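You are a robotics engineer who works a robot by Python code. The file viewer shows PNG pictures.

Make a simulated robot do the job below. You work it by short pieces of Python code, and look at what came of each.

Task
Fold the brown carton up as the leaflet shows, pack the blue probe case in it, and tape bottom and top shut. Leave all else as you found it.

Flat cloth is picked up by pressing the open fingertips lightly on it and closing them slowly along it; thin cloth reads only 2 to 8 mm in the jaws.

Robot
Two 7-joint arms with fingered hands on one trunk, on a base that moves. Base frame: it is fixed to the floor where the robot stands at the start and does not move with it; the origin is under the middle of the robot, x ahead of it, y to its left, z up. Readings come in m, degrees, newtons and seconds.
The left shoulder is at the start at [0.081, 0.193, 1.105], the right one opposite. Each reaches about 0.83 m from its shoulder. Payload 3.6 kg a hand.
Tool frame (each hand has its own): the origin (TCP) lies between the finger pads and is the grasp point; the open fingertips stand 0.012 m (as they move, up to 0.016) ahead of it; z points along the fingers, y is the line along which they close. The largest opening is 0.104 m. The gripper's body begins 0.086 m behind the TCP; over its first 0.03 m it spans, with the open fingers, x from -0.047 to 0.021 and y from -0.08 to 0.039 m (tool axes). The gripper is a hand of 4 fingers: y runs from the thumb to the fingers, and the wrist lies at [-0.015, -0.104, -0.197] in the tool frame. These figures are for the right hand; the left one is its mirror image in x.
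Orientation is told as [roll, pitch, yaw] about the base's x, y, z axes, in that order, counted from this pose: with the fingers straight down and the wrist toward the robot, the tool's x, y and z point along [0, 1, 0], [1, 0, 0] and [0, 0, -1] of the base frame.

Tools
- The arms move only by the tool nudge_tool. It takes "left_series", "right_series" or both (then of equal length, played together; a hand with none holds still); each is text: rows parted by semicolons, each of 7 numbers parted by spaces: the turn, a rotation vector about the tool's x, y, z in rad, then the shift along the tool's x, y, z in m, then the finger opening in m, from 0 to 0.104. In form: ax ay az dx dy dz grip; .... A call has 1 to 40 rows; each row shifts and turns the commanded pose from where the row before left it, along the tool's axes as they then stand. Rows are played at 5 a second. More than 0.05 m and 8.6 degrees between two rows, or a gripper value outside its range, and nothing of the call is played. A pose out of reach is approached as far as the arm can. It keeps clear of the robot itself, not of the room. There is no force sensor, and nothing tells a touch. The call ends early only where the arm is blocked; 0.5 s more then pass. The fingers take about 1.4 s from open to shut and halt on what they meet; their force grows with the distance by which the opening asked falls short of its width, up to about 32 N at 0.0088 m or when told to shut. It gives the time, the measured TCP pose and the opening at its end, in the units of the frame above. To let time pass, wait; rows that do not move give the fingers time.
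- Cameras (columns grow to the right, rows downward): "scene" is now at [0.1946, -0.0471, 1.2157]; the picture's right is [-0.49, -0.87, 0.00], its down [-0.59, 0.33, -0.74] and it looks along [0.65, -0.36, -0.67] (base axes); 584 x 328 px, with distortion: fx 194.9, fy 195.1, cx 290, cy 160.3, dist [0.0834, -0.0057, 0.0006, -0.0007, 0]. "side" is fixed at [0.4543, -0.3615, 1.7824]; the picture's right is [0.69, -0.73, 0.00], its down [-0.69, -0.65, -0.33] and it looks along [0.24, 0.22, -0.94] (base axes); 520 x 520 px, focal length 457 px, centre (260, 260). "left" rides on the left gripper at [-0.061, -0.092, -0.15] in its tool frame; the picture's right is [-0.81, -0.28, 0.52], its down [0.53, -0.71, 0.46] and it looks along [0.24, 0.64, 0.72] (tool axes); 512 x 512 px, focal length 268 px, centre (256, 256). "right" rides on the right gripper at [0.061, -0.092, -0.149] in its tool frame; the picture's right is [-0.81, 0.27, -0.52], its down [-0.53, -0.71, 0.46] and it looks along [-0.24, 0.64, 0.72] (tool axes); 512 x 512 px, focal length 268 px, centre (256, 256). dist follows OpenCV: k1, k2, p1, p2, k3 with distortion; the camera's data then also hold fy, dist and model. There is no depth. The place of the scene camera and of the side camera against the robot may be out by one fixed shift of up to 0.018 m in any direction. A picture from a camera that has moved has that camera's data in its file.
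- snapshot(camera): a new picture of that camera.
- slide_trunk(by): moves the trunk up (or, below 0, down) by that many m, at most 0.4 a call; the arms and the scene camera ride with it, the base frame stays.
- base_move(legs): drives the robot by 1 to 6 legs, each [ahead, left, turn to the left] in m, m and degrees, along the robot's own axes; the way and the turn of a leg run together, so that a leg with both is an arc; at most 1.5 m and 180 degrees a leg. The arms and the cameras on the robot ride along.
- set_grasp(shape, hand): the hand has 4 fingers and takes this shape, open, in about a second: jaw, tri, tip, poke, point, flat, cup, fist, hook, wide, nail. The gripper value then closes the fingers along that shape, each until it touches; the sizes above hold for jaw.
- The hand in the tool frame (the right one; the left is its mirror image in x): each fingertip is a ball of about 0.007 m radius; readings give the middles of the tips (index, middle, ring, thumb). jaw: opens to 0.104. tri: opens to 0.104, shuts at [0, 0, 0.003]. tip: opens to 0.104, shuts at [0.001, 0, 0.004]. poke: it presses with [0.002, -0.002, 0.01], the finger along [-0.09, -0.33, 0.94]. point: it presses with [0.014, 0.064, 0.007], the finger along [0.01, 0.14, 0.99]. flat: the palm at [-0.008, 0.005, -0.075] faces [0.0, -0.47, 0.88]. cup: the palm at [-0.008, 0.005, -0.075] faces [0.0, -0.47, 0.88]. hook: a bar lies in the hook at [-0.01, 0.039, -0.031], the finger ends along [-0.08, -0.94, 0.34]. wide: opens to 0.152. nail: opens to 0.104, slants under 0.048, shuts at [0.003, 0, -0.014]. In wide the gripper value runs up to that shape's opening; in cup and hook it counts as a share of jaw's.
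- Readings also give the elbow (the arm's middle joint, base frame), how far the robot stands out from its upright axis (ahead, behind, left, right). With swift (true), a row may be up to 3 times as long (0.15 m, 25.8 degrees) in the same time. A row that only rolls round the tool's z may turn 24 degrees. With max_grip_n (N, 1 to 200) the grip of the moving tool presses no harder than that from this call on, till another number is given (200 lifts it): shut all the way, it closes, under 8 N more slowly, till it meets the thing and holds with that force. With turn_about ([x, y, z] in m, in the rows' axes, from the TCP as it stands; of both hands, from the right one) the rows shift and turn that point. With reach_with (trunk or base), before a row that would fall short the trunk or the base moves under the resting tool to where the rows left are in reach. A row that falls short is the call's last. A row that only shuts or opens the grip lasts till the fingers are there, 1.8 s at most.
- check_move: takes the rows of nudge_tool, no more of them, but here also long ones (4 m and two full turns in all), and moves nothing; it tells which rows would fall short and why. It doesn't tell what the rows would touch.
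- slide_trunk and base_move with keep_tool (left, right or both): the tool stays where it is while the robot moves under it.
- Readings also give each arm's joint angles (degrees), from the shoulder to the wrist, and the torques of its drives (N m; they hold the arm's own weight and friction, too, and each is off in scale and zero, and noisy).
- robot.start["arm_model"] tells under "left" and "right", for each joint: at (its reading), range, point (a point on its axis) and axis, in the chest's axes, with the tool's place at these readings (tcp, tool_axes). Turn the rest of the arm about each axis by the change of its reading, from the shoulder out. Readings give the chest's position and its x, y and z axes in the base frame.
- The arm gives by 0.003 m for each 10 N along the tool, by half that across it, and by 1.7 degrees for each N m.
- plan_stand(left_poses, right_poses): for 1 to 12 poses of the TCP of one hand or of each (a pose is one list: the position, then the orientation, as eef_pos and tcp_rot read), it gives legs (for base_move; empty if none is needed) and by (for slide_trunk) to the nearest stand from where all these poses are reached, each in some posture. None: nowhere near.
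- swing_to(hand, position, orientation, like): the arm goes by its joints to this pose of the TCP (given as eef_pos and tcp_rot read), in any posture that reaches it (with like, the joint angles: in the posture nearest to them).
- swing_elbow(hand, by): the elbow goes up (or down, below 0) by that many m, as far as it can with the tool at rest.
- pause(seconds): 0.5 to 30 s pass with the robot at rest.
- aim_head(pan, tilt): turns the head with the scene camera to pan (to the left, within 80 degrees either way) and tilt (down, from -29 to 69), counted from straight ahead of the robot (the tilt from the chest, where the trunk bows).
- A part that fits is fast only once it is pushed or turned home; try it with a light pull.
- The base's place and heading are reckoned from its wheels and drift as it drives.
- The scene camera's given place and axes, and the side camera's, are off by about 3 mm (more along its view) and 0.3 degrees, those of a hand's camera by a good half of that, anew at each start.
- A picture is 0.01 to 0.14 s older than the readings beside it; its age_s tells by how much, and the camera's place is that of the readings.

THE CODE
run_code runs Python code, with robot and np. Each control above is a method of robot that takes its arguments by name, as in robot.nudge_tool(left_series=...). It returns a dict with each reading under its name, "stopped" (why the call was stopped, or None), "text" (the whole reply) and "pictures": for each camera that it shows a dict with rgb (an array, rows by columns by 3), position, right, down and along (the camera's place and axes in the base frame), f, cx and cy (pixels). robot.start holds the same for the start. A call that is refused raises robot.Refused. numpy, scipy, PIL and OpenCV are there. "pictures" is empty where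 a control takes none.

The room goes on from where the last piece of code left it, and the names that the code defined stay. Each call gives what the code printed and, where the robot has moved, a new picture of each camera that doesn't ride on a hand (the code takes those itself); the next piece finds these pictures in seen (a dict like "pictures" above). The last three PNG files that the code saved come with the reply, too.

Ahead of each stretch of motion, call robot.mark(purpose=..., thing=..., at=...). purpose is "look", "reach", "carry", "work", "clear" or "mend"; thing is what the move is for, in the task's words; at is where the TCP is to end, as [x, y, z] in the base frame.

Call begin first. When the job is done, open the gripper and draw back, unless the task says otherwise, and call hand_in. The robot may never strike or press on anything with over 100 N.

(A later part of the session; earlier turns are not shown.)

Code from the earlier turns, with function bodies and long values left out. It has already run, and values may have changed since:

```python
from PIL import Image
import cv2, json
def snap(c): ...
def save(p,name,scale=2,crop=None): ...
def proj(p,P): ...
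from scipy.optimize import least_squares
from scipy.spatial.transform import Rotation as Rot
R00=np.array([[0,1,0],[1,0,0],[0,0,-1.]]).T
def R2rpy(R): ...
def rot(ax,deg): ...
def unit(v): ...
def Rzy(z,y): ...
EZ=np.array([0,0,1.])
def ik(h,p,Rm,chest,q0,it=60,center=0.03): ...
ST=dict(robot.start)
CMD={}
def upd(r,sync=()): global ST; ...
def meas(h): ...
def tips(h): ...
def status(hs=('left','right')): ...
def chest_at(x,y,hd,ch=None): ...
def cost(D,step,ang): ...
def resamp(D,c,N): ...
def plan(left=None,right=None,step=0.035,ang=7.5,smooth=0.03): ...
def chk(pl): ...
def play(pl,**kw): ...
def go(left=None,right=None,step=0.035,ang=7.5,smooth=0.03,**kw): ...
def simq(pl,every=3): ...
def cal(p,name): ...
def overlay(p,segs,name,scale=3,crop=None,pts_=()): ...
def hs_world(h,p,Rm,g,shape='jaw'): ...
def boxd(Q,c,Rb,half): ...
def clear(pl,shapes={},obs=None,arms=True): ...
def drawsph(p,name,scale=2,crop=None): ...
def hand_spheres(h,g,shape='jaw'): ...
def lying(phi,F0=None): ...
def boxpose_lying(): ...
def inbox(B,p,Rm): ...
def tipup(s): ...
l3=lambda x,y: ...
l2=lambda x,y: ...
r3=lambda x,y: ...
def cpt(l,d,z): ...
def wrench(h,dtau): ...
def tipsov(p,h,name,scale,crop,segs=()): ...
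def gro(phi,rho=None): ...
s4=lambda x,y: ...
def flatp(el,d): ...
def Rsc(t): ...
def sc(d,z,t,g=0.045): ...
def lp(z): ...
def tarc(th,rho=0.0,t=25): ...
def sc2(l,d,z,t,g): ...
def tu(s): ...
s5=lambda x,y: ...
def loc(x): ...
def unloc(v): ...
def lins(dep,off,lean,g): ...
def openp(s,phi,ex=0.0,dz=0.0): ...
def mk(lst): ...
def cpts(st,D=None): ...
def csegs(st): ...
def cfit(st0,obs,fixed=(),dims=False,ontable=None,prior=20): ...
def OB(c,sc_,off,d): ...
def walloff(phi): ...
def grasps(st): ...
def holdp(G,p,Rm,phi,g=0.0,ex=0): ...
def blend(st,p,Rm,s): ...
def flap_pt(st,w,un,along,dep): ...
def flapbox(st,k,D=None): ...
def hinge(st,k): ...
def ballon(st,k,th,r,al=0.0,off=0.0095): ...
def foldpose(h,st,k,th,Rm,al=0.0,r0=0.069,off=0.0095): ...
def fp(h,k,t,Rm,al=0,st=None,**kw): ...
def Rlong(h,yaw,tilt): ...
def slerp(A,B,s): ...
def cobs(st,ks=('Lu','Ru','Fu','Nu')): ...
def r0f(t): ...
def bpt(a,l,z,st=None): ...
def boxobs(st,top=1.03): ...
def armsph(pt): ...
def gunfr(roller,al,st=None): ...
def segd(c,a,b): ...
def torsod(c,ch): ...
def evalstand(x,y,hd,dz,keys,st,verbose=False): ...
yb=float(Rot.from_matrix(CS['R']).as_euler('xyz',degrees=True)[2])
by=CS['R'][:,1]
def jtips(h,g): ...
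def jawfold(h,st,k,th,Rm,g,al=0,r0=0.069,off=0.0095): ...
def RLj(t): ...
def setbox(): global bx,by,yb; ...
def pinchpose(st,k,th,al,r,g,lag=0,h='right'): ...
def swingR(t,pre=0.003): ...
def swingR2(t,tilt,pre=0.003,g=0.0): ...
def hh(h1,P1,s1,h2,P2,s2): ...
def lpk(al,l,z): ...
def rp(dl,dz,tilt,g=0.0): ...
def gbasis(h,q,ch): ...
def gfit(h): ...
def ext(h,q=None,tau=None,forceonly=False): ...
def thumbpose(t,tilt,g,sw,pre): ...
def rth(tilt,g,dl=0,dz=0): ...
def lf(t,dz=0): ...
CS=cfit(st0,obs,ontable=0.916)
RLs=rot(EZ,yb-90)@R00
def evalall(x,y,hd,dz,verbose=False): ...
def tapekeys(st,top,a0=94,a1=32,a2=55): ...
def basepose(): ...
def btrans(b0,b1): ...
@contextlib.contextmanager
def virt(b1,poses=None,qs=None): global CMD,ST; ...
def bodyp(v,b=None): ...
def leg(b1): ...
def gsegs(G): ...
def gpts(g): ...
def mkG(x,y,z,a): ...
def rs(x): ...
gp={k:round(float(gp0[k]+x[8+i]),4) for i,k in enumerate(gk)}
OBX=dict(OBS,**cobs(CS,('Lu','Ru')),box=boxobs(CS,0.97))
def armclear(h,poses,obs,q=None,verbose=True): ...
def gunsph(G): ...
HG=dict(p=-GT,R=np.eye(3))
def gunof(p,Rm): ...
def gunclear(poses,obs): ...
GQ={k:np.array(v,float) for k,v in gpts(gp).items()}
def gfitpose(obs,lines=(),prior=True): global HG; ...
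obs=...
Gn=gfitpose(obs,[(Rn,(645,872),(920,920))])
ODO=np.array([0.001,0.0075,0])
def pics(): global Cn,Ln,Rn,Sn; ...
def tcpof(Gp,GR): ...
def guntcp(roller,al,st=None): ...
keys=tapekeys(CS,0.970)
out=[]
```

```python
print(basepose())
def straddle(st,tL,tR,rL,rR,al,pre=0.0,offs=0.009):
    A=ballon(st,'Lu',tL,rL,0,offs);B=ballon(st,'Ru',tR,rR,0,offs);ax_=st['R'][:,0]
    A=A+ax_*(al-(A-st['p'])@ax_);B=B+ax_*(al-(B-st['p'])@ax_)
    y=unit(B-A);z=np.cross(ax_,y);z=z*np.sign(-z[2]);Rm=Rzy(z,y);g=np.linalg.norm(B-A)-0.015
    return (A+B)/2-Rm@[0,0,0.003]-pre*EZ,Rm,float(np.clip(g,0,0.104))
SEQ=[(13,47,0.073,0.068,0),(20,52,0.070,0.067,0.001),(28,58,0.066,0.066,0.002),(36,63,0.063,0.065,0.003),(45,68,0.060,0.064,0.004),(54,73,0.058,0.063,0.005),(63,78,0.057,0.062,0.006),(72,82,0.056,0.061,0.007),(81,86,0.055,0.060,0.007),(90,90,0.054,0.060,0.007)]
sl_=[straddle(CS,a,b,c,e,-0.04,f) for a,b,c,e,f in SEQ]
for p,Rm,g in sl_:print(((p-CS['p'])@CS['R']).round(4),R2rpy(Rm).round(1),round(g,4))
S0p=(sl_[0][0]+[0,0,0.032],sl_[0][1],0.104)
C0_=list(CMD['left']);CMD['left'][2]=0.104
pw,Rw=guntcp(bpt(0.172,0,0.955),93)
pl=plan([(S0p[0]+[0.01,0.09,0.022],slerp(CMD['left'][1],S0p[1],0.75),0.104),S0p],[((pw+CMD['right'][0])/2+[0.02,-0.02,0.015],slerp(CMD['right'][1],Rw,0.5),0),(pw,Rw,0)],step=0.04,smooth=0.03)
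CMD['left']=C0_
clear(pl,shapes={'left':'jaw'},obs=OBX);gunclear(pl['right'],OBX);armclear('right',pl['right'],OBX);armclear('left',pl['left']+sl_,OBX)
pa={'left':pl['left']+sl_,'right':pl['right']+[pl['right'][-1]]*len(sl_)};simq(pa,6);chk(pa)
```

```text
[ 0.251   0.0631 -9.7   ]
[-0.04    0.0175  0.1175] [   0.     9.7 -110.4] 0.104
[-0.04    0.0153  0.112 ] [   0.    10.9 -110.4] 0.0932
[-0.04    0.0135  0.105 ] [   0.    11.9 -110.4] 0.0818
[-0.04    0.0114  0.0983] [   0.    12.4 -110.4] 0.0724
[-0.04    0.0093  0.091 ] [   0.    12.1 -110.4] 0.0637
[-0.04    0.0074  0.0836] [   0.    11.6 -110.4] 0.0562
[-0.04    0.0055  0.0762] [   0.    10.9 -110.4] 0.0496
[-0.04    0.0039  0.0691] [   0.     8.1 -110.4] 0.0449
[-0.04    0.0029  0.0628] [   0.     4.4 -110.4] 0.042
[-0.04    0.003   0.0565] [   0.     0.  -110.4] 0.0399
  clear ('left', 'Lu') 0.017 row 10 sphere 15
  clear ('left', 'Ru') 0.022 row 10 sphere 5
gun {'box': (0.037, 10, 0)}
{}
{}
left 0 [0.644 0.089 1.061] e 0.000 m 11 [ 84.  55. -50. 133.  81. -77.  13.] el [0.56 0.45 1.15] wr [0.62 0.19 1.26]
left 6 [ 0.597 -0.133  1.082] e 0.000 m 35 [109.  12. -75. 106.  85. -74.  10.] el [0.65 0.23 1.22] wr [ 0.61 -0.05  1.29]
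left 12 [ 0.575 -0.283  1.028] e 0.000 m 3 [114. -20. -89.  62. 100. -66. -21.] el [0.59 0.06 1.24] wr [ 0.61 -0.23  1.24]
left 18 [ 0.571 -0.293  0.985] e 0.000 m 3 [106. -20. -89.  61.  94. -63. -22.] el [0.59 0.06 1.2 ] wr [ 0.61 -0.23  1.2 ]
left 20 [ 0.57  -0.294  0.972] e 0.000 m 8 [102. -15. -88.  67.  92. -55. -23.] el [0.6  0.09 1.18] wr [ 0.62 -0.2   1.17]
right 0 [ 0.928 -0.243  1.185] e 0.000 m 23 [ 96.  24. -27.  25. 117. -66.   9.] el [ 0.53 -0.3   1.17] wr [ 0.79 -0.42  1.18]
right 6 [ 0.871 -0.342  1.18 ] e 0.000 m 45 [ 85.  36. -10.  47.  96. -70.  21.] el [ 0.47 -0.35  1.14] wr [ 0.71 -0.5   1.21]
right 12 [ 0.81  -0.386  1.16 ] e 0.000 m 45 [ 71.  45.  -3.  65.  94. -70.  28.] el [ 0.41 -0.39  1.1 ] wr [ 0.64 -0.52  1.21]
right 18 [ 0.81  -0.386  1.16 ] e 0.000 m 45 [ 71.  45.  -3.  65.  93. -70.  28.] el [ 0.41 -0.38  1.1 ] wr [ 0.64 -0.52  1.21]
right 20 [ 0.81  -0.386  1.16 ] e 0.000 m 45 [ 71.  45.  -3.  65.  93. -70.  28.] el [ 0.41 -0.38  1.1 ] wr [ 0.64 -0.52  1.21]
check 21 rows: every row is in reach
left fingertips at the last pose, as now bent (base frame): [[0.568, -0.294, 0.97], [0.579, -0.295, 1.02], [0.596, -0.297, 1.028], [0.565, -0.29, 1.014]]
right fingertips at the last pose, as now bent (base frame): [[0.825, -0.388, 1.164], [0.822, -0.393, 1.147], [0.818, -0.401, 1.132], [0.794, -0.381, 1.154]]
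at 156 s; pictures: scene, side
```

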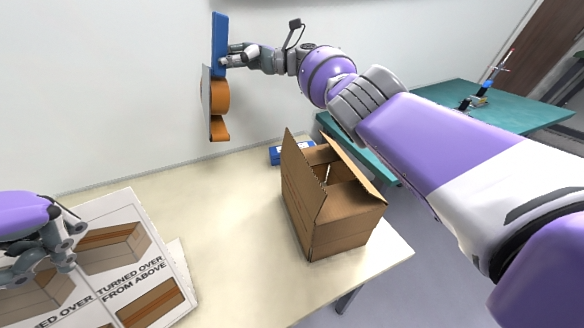

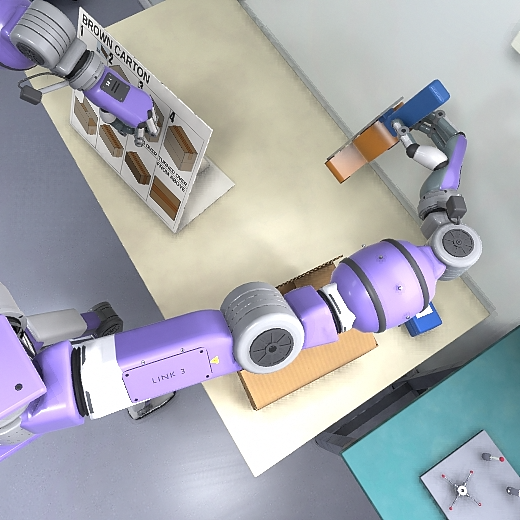

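```python
BT=np.array([0.21,0.025,-22.]);b0=basepose();ok=True
for s in (0.25,0.5,0.75,1):
    with virt(b0+s*(BT-b0)):
        gunclear([tuple(CMD['right'])],OBX);armclear('right',[tuple(CMD['right'])],OBX);clear({h:[tuple(CMD[h])] for h in CMD},obs=OBX,arms=False)
        if s==1:
            CMD['left'][2]=0.104
            pl=plan([(S0p[0]+[0.01,0.09,0.022],slerp(CMD['left'][1],S0p[1],0.7),0.104),S0p],[(pw,Rw,0)],step=0.04,smooth=0.03)
            simq({'left':pl['left']+sl_},6);gunclear(pl['right'],OBX)
robot.mark(purpose='carry',thing='tape gun',at=[float(v) for v in pw])
r=robot.base_move(legs=[leg(BT)]);upd(r,('left','right'));status();pics()
overlay(Ln,csegs(CS)+gsegs(gunof(*meas('right'))),'l.png',2);overlay(Rn,csegs(CS)+gsegs(gunof(*meas('right'))),'r.png',2);overlay(Sn,csegs(CS),'s.png',4,(180,210,410,440))
```

```text
gun {}
{}
gun {}
{}
gun {}
{}
gun {}
{}
left 0 [ 0.609 -0.034  1.063] e 0.000 m 13 [ 84.  54. -50. 131.  82. -78.  11.] el [0.59 0.33 1.15] wr [0.61 0.07 1.26]
left 6 [ 0.579 -0.246  1.074] e 0.000 m 35 [109.  12. -75.  91.  90. -76.  -7.] el [0.63 0.1  1.22] wr [ 0.61 -0.18  1.28]
left 12 [ 0.573 -0.288  1.007] e 0.000 m 26 [105.   3. -81.  78.  87. -73. -14.] el [0.61 0.05 1.19] wr [ 0.61 -0.24  1.22]
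left 17 [ 0.57  -0.294  0.972] e 0.000 m 32 [ 95.   9. -78.  84.  83. -62. -18.] el [0.62 0.09 1.14] wr [ 0.62 -0.2   1.17]
gun {'box': (0.037, 7, 0)}
left pos [0.616  0.0013 1.0588] rpy [ -0.4   0.2 -76.9] err mm [0. 0. 0.] deg [0. 0. 0.] gap 0.0
   q [77.5, 61.7, -43.8, 134.2, 82.2, -75.1, 10.7] tau [9.67, 4.17, 5.05, 1.74, 0.09, 0.53, 0.08]
right pos [ 0.8161 -0.4029  1.1828] rpy [ 90.    1.9 -20.1] err mm [0. 0. 0.] deg [0. 0. 0.] gap 0.0131
   q [98.3, 22.7, -35.2, 19.9, 127.2, -65.6, 4.7] tau [24.99, 1.69, 4.94, 4.73, 2.43, 0.16, 0.19]
t 158.1 base [0.2053, 0.0244, -22.0] chest [0.2426, 0.0106, 1.2375] [0.8575, -0.3482, -0.3787]
at 158 s; pictures: scene, side, l.png, r.png, s.png
```

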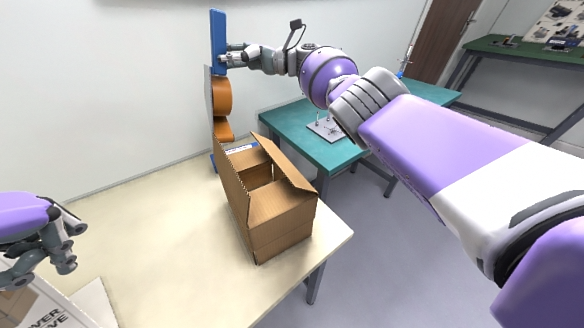

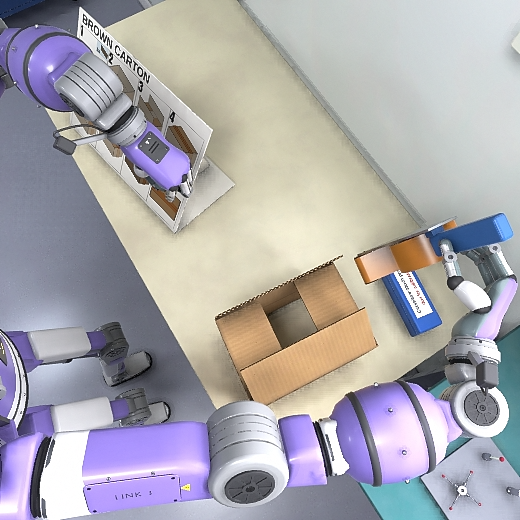

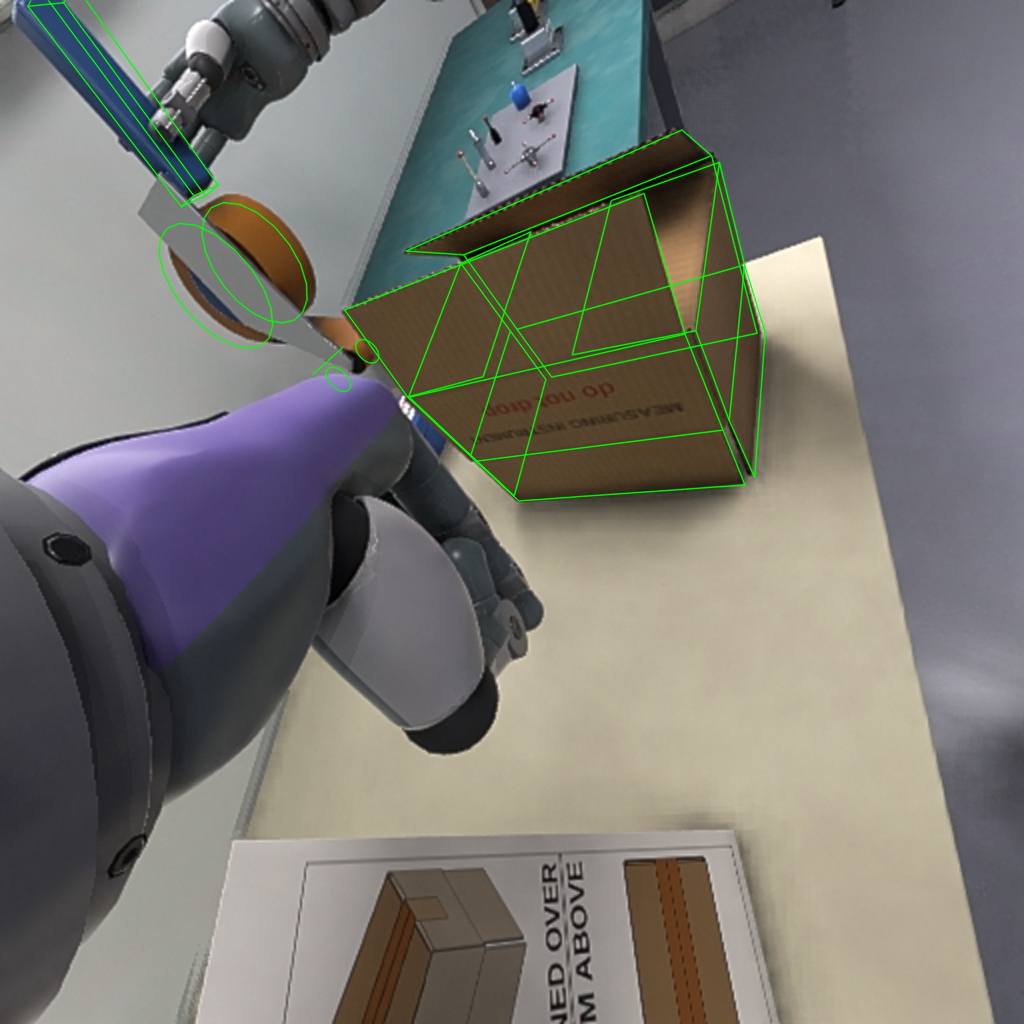

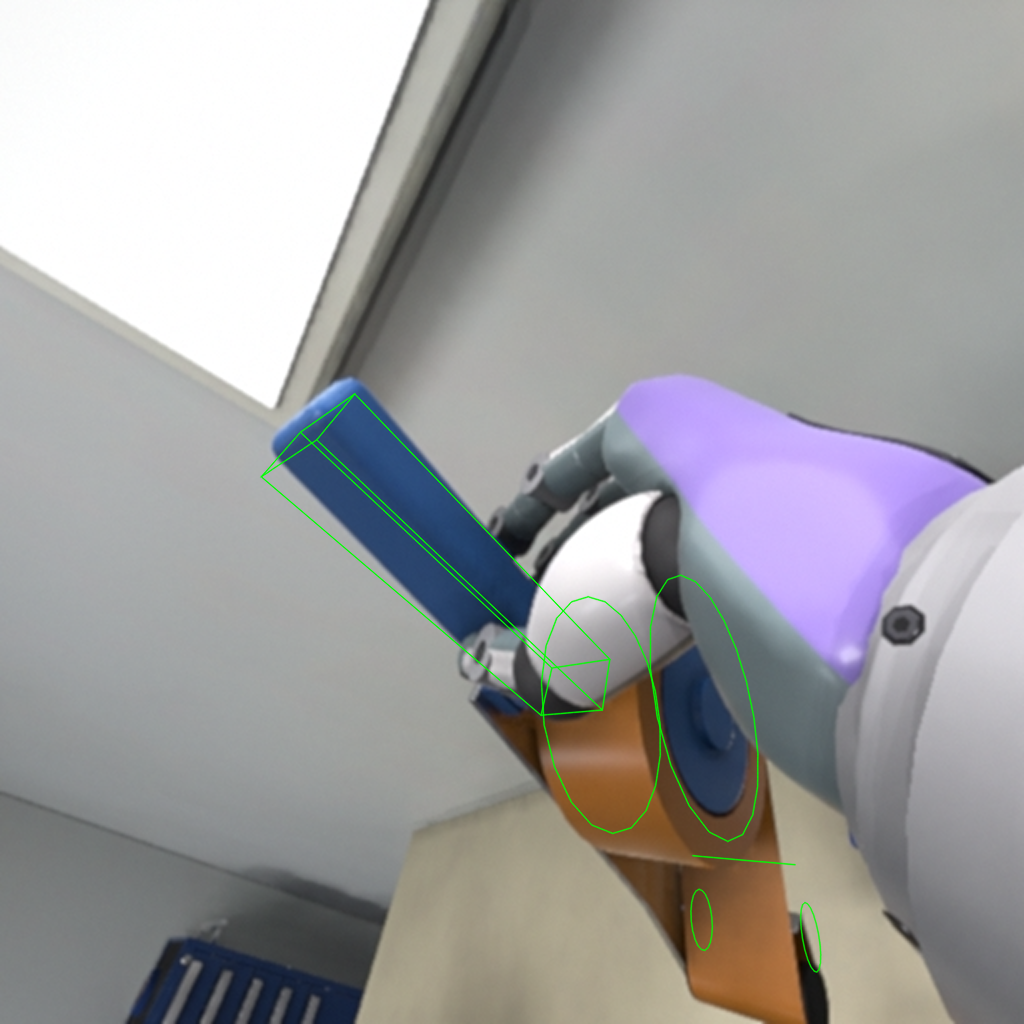

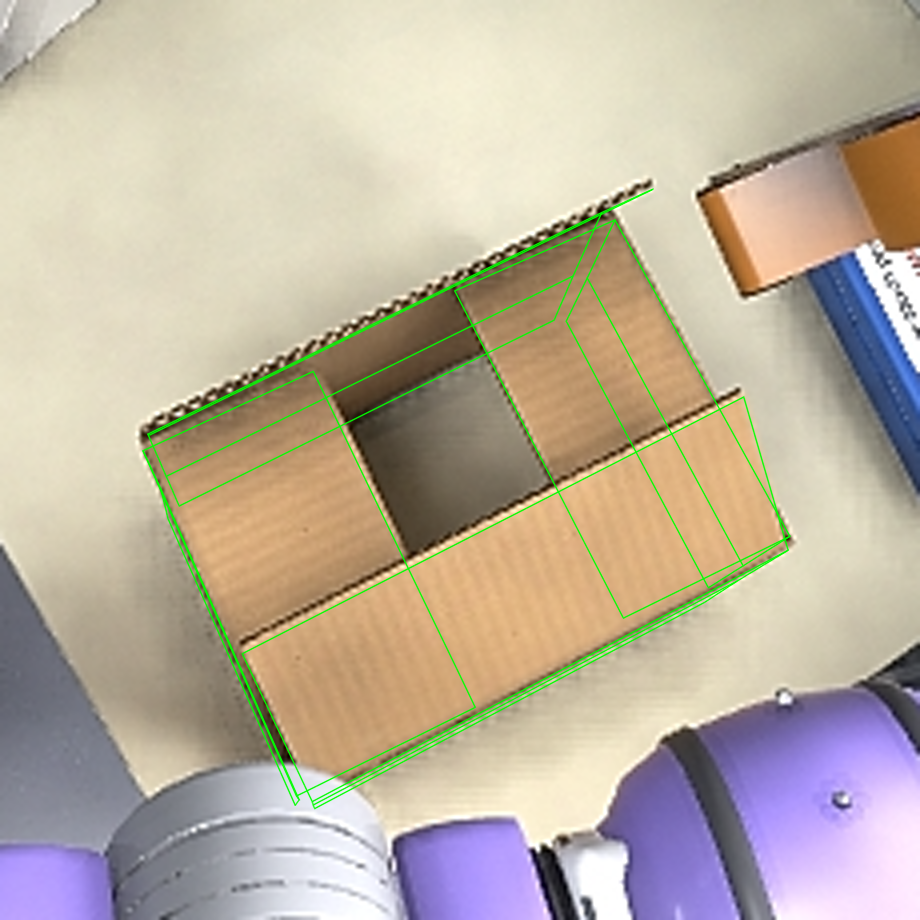

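```python
print(ST['right_fingertips'])
save(Rn,'a.png',4,(120,170,430,512));save(Sn,'b.png',6,(345,195,520,345));save(Cn,'c.png',6,(190,0,330,160))
```

```text
[[0.0106, 0.0161, 0.0036], [-0.0125, 0.0144, 0.0045], [-0.0282, 0.0136, -0.001], [0.0013, -0.0153, 0.0027]]
at 158 s; pictures: a.png, b.png, c.png
```

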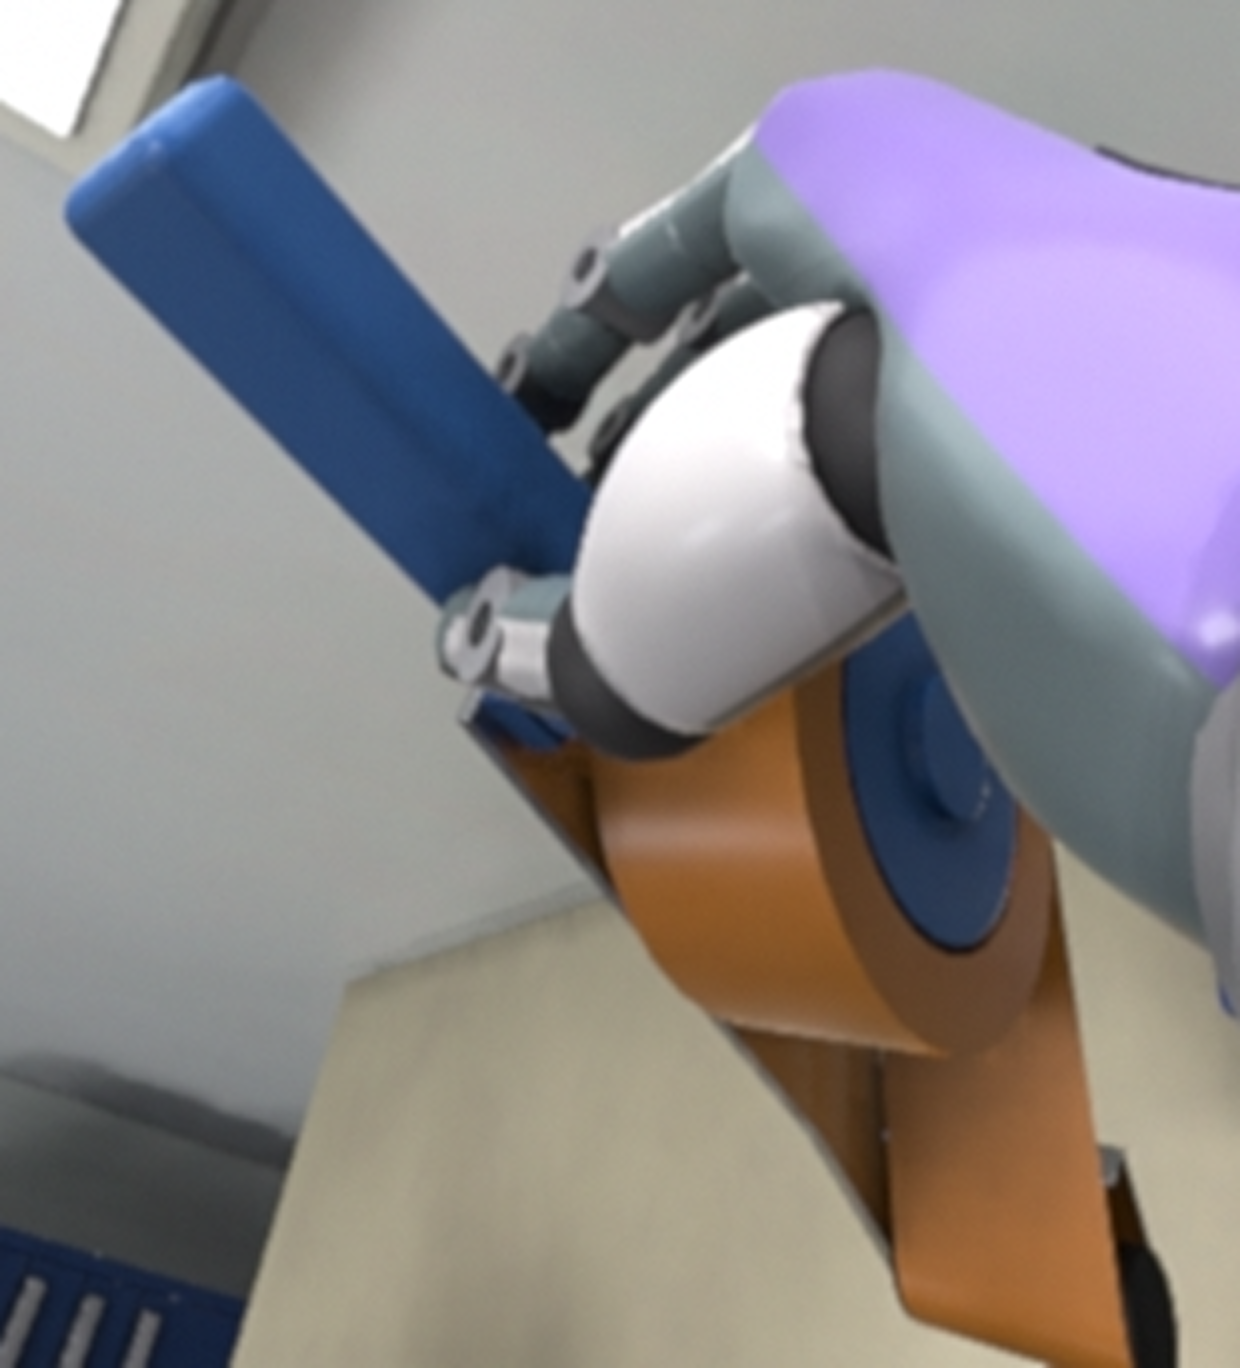

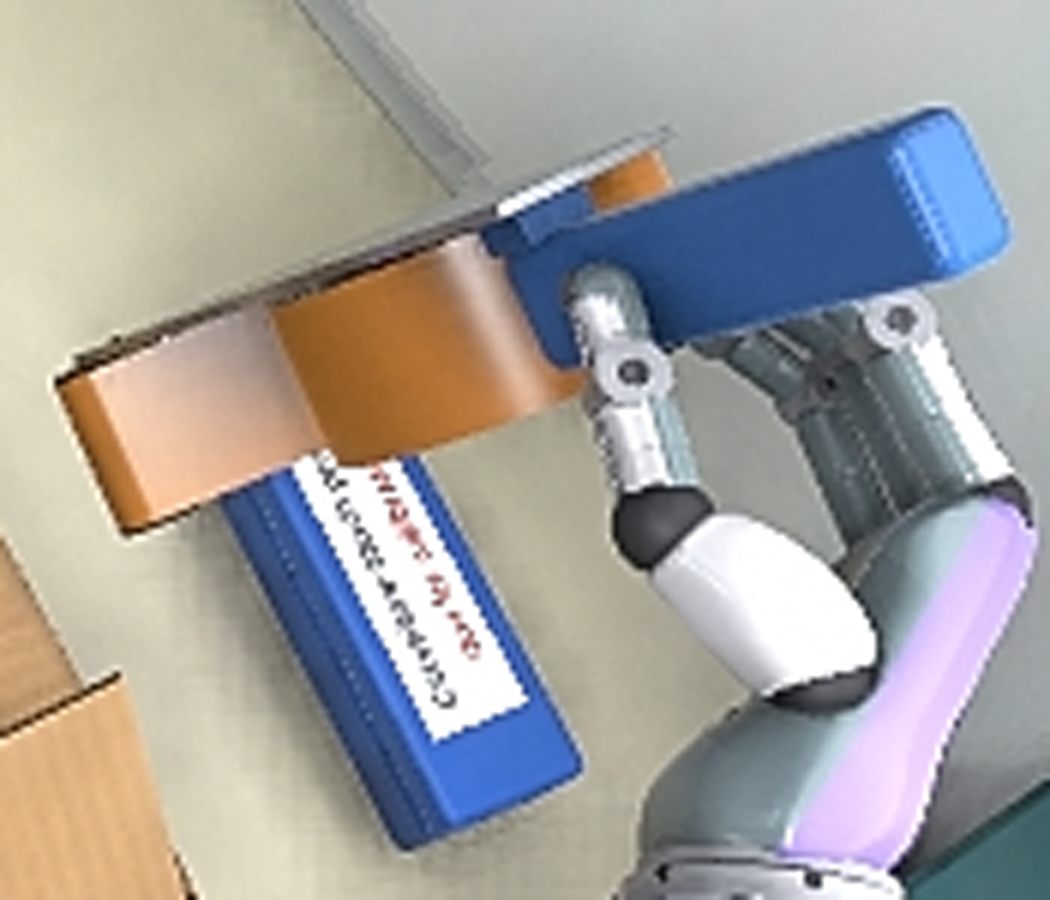

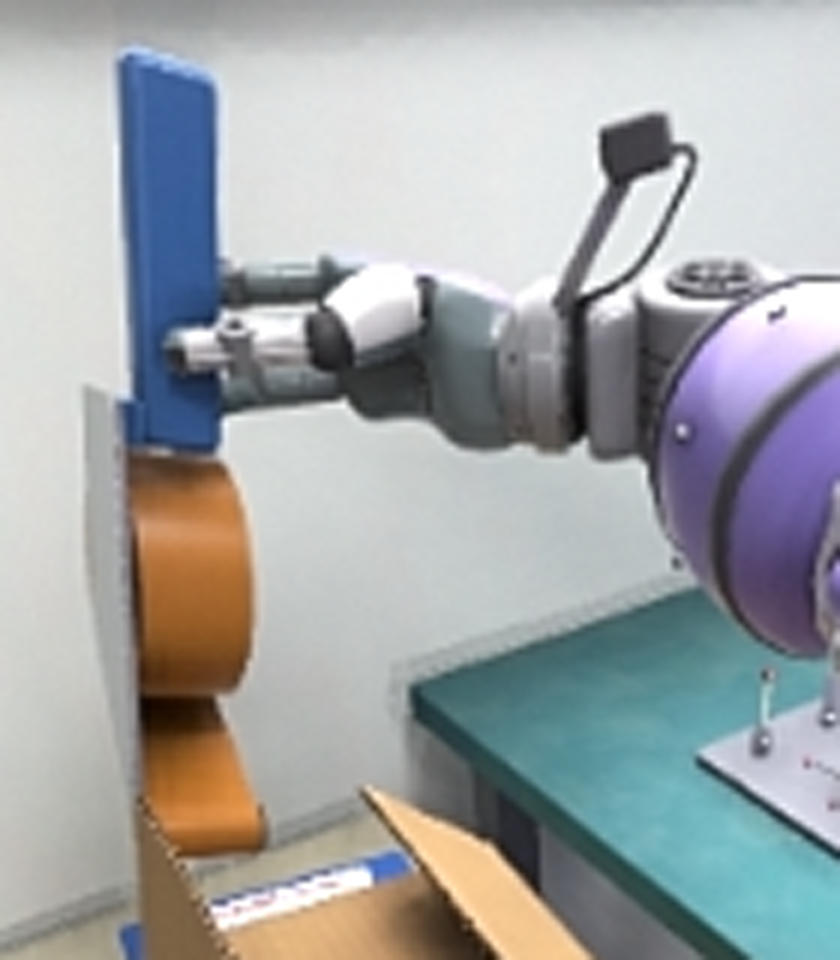

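```python
obs=OB(Rn,4,(120,170),dict(ro_t=(1147,1325),bl_t=(1123,1146),hub=(958,750),he_tf=(225,62),he_bn=(55,212)))+OB(Sn,6,(345,195),dict(ro_t=(160,520),ro_b=(88,365),he_tf=(1018,245),he_bf=(950,100)))+OB(Cn,6,(190,0),dict(ro_t=(262,826)))
Gn=gfitpose(obs,[(Rn,(910,1315),(1100,1365))])
overlay(Rn,gsegs(Gn),'r.png',2);overlay(Ln,gsegs(Gn),'l.png',3,(0,0,256,256));overlay(Sn,gsegs(Gn),'s.png',6,(345,195,520,345))
print(Rn.get('age_s'))
```

```text
shift [0.0043 0.0016 0.0016] turn [-0.4 -2.4  7. ] total [ 0.9 16.6  7.3] tcp in gun [ 0.2034  0.0322 -0.0021] rms 0.82
0.02
at 158 s; pictures: r.png, l.png, s.png
```

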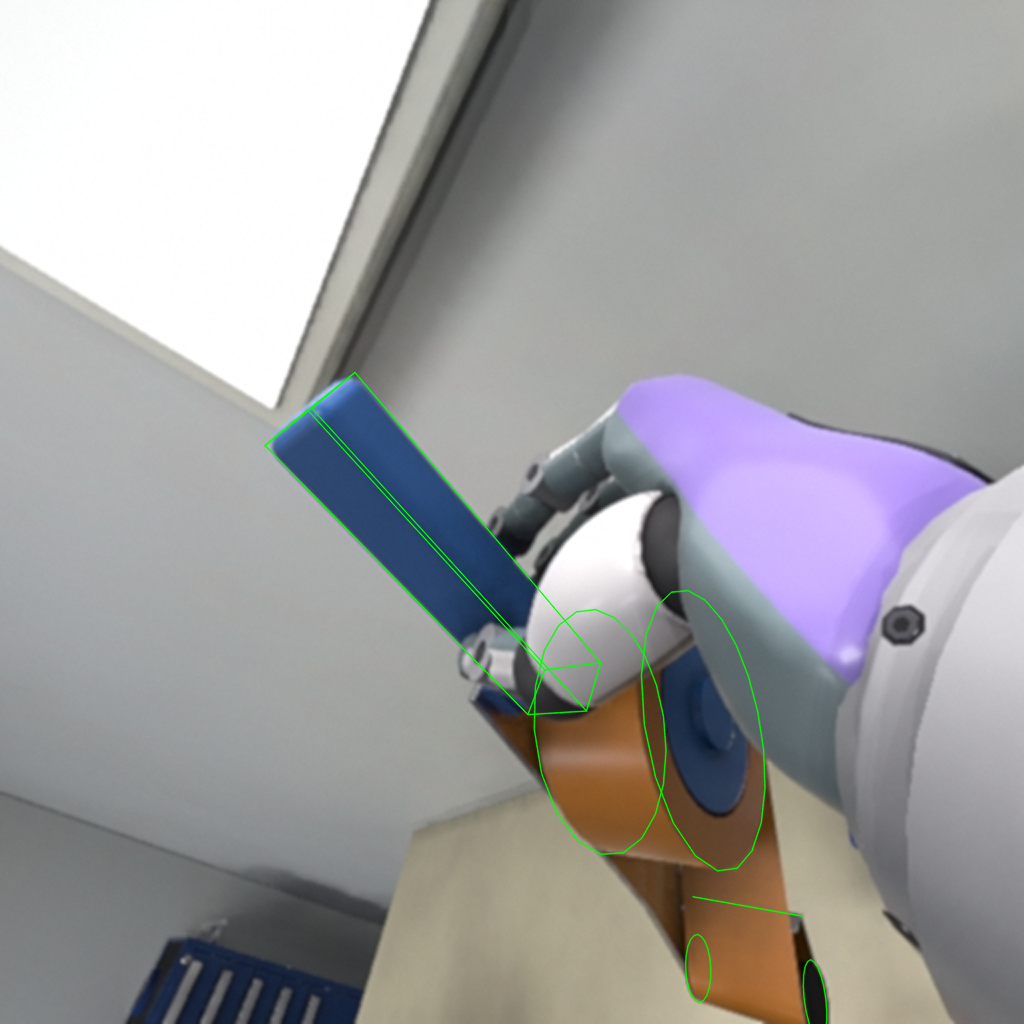

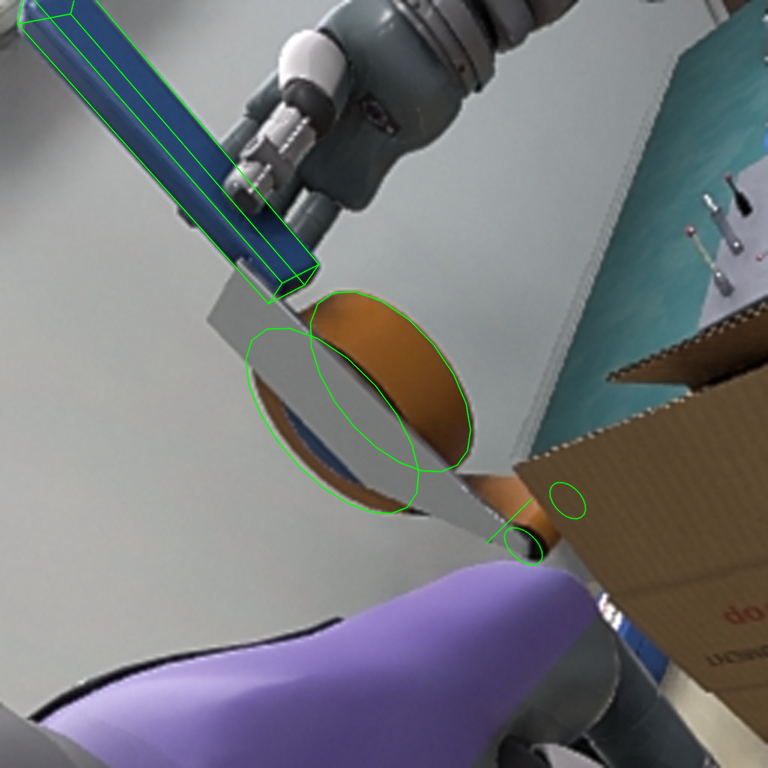

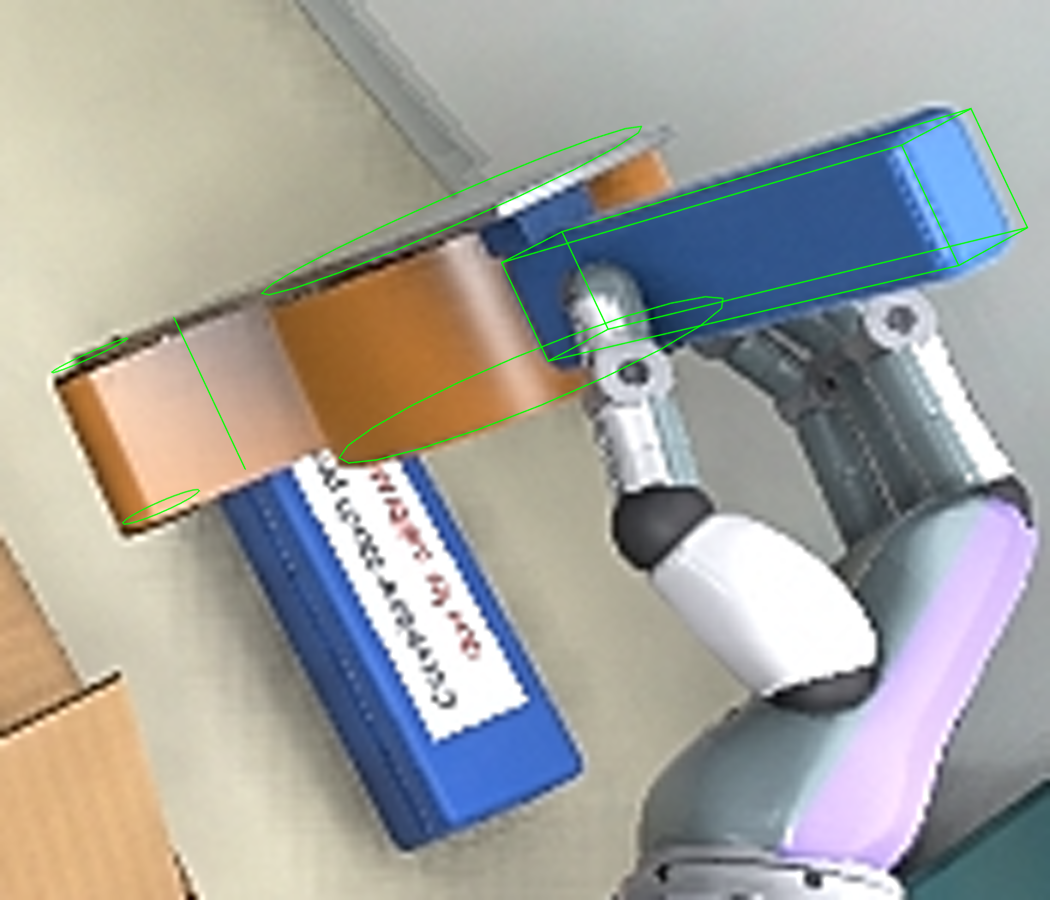

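```python
HM=np.zeros((512,512),np.uint8)
cv2.fillPoly(HM,[(np.array([(448,640),(478,612),(520,612),(532,565),(590,488),(600,405),(660,362),(1024,455),(1024,1024),(930,1024),(870,925),(825,808),(732,728),(686,664),(604,724),(560,735),(465,712)])/2).astype(np.int32)],1)
def bluemask(c):
    im=np.asarray(c['rgb']).astype(np.float32);r,g,b=im[...,0],im[...,1],im[...,2]
    return np.clip(((b-r)/(b+12)-0.16)/0.2,0,1)
_e=0.003
HPT=np.array([[h_,gp['hb']+sb*(gp['hw']-a*_e),sz*(gp['hz']+0.0005-b*_e)] for h_,c_ in((gp['h0'],0),(gp['h1']-_e,0),(gp['h1'],1)) for sb in(-1,1) for sz in(-1,1) for a,b in(((1,0),(0,1)) if not c_ else((1,1),))])
_a=np.linspace(0,2*np.pi,28,endpoint=False);DPT=np.stack([gp['rh']+0.037*np.cos(_a),gp['rb']+0.037*np.sin(_a),0*_a-0.025],1)
def rendblue(c,G):
    im=np.zeros((512,512),np.uint8)
    for P_ in(HPT,DPT):
        uv=proj(c,P_@G['R'].T+G['p'])-0.5;hull=cv2.convexHull(uv.astype(np.float32))[:,0]
        big=np.zeros((1536,1536),np.uint8);cv2.fillConvexPoly(big,np.round((hull*3+1)*16).astype(np.int32),255,cv2.LINE_8,4);im=np.maximum(im,cv2.resize(big,(512,512),interpolation=cv2.INTER_AREA))
    return im.astype(np.float32)/255
def track(c=None,show=True):
    global HG
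    c=c or Rn;p,Rm=meas('right');piv=np.array([-0.005,0,0.002]);B=bluemask(c);H0=HG
    def mk_(x):
        Q=Rot.from_rotvec(x[3:]*0.02).as_matrix();return dict(p=piv+Q@(H0['p']-piv)+x[:3]*0.001,R=Q@H0['R'])
    def G_(x): H=mk_(x);return dict(p=p+Rm@H['p'],R=Rm@H['R'])
    x=np.zeros(6)
    for sg,dil in((5,61),(2,25),(1,11)):
        W=(cv2.dilate((rendblue(c,G_(x))>0.1).astype(np.uint8),np.ones((dil,dil),np.uint8))*(1-HM)).astype(np.float32);idx=W[::2,::2]>0
        f=lambda x:np.concatenate([cv2.GaussianBlur((rendblue(c,G_(x))-B)*W,(0,0),sg)[::2,::2][idx],x[:3]*0.35,x[3:]*0.05])
        for it in range(6):
            r0=f(x);J=np.stack([(f(x+0.4*e)-f(x-0.4*e))/0.8 for e in np.eye(6)],1);dx=-np.linalg.lstsq(J,r0,rcond=None)[0];x=x+dx*min(1,5/np.abs(dx).max())
            if np.abs(dx).max()<0.05:break
    HG=mk_(x);G=gunof(p,Rm)
    if show:
        ro=(G['p']-CS['p'])@CS['R'];Rl=CS['R'].T@G['R']
        print('in hand',np.degrees(Rot.from_matrix(HG['R']).as_rotvec()).round(1),'tcp',(-HG['p']@HG['R']).round(4),'res %.1f'%(r0**2).sum(),'| roller al %.4f l %.4f z %.4f'%(ro[0],ro[1],G['p'][2]),'alpha %.1f'%np.degrees(np.arctan2(Rl[2,0],-Rl[0,0])),'axis yaw %.1f roll %.1f'%(np.degrees(np.arctan2(-Rl[0,2],Rl[1,2])),np.degrees(np.arcsin(Rl[2,2]))))
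    return G
import time as _t;t0=_t.time();Gn=track();print(_t.time()-t0);pics();Gn=track();print(ST['right_fingertips'])
```

```text
in hand [ 0.5 19.5  4.7] tcp [0.2027 0.0348 0.0018] res 36.3 | roller al 0.1703 l 0.0516 z 0.9964 alpha 97.0 axis yaw -0.7 roll 19.5
2.748786449432373
in hand [-0.6 20.   4.3] tcp [0.2028 0.0353 0.0025] res 25.6 | roller al 0.1719 l 0.0535 z 0.9964 alpha 96.4 axis yaw -1.9 roll 19.9
[[0.0106, 0.0161, 0.0036], [-0.0125, 0.0144, 0.0045], [-0.0282, 0.0136, -0.001], [0.0013, -0.0153, 0.0027]]
at 158 s; pictures: none, as the robot has not moved
```

```python
def multi(name,*items):
    ims=[]
    for c,segs,sc,crop in items:
        overlay(c,segs,'/tmp/_m.png',sc,crop);ims.append(np.array(Image.open('/tmp/_m.png')))
    H=max(i.shape[0] for i in ims);Image.fromarray(np.hstack([np.pad(i,((0,H-i.shape[0]),(0,4),(0,0))) for i in ims])).save(name)
import os
multi('m.png',(Rn,gsegs(Gn),2,(120,170,430,512)),(Ln,gsegs(Gn),3,(0,0,200,220)));os.remove('/tmp/_m.png')
```

```text
at 158 s; pictures: m.png
```

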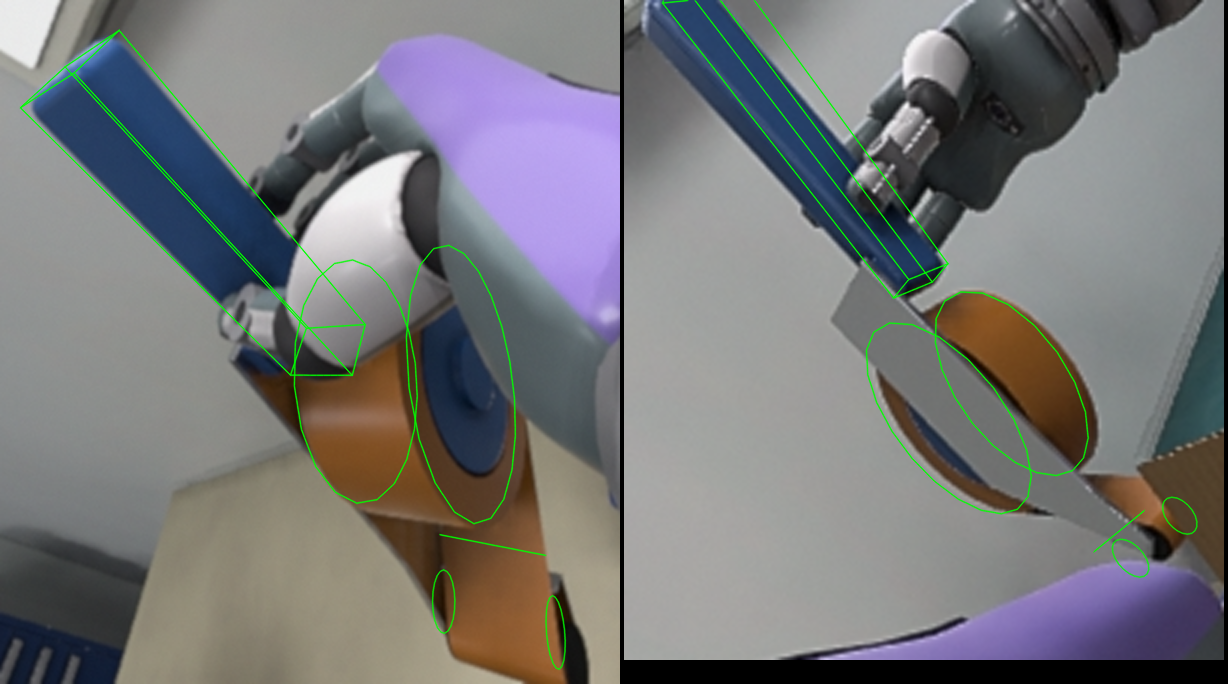

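```python
def multi(name,*items):
    ims=[]
    for c,segs,sc,crop in items:
        overlay(c,segs,name,sc,crop);ims.append(np.array(Image.open(name)))
    H=max(i.shape[0] for i in ims);Image.fromarray(np.hstack([np.pad(i,((0,H-i.shape[0]),(0,4),(0,0))) for i in ims])).save(name)
for _ in range(2): Gn=gfitpose(obs,[(Rn,(910,1315),(1100,1365))])
HGman=dict(HG)
B=bluemask(Rn);M=rendblue(Rn,Gn);im=np.stack([M,B,HM*0.4],2)
Image.fromarray(cv2.resize((im[170:440,120:430]*255).astype(np.uint8),None,fx=2,fy=2)).save('m.png')
```

```text
shift [0.0003 0.0025 0.0042] turn [ 2.2 -3.3  2.7] total [ 0.9 16.6  7.3] tcp in gun [ 0.2033  0.0324 -0.0019] rms 0.83
shift [0.     0.0004 0.0004] turn [-0.  -0.1  0.1] total [ 0.8 16.5  7.4] tcp in gun [ 0.2033  0.032  -0.0023] rms 0.78
at 158 s; pictures: m.png
```

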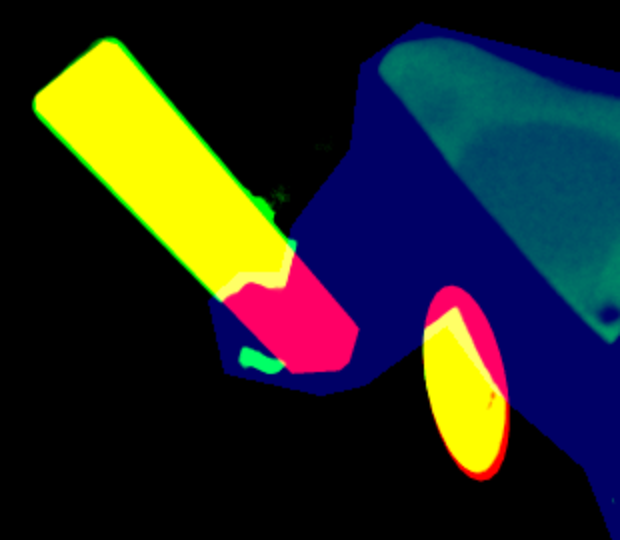

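```python
HPT=np.array([[h_,gp['hb']+sb*(gp['hw']+0.0009-a*_e),sz*(gp['hz']+0.0013-b*_e)] for h_,c_ in((gp['h0'],0),(gp['h1']-_e+0.0005,0),(gp['h1']+0.0005,1)) for sb in(-1,1) for sz in(-1,1) for a,b in(((1,0),(0,1)) if not c_ else((1,1),))])
DPT=np.stack([gp['rh']+0.035*np.cos(_a),gp['rb']+0.035*np.sin(_a),0*_a-0.025],1)
for _ in range(2): Gn=track()
```

```text
in hand [-0.5 17.2  6.9] tcp [ 0.2035  0.0316 -0.0026] res 9.7 | roller al 0.1663 l 0.0487 z 0.9963 alpha 99.1 axis yaw -1.8 roll 17.0
in hand [-0.4 17.1  7. ] tcp [ 0.2035  0.0315 -0.0027] res 9.9 | roller al 0.1663 l 0.0485 z 0.9963 alpha 99.1 axis yaw -1.8 roll 16.9
at 158 s; pictures: none, as the robot has not moved
```

```python
CS['p']=CS['p']+0.001*by
sl_=[straddle(CS,a,b,c,e,-0.04,f) for a,b,c,e,f in SEQ];S0p=(sl_[0][0]+[0,0,0.03],sl_[0][1],0.104)
pw,Rw=guntcp(bpt(0.170,0,0.955),95)
robot.mark(purpose='reach',thing='brown carton: both long bottom flaps',at=[float(v) for v in sl_[0][0]])
upd(robot.set_grasp(shape='jaw',hand='left'));CMD['left'][2]=0.104
pl=plan([(S0p[0]+[0.01,0.09,0.022],slerp(CMD['left'][1],S0p[1],0.7),0.104),S0p],[(pw,Rw,0)],step=0.04,smooth=0.03)
clear(pl,obs=OBX);gunclear(pl['right'],OBX)
if chk(pl):
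    play(pl);status();pics();Gn=track();print(((tips('left')-CS['p'])@CS['R']).round(4))
    multi('m.png',(Ln,csegs(CS),1.4,(0,0,512,512)),(Cn,csegs(CS)+gsegs(Gn),3,(160,20,360,280)))
```

```text
clear ('left', 'Lu') 0.015 row 4 sphere 5
  clear ('left', 'Ru') 0.020 row 7 sphere 0
gun {'Lu': (0.04, 0, 2), 'box': (0.033, 2, 0)}
check 8 rows: every row is in reach
left fingertips at the last pose, as now bent (base frame): [[0.551, -0.328, 1.051], [0.565, -0.337, 1.05], [0.581, -0.341, 1.053], [0.594, -0.226, 1.072]]
right fingertips at the last pose, as now bent (base frame): [[0.828, -0.388, 1.164], [0.825, -0.393, 1.143], [0.82, -0.402, 1.129], [0.797, -0.381, 1.156]]
left pos [ 0.5738 -0.2809  1.0629] rpy [  -0.2    9.8 -110.3] err mm [-1.9 -1.1 -0.6] deg [0.1 0.2 0.1] gap 0.098
   q [99.2, 1.2, -63.6, 80.9, 78.7, -86.5, -14.1] tau [15.5, -1.31, 5.7, 4.17, 0.26, 0.47, 0.09]
right pos [ 0.811  -0.3879  1.1558] rpy [ 73.   -1.8 -18.9] err mm [-0.5  1.1  0.8] deg [0.1 0.  0. ] gap 0.0133
   q [95.4, 28.0, -41.3, 36.0, 117.8, -60.4, 6.7] tau [24.31, 2.41, 6.91, 3.97, 2.05, 0.66, 0.22]
t 161.3 base [0.2052, 0.0243, -22.0] chest [0.2424, 0.0107, 1.2375] [0.8576, -0.3483, -0.3785]
in hand [ 0.7 16.9 11.7] tcp [ 0.2057  0.0315 -0.0025] res 16.1 | roller al 0.1520 l -0.0004 z 0.9585 alpha 99.8 axis yaw 0.4 roll -0.2
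[[-0.0472 -0.0399  0.1349]
 [-0.0305 -0.0411  0.1324]
 [-0.0143 -0.0426  0.1371]
 [-0.0416  0.0751  0.1547]]
at 161 s; pictures: scene, side, m.png
```

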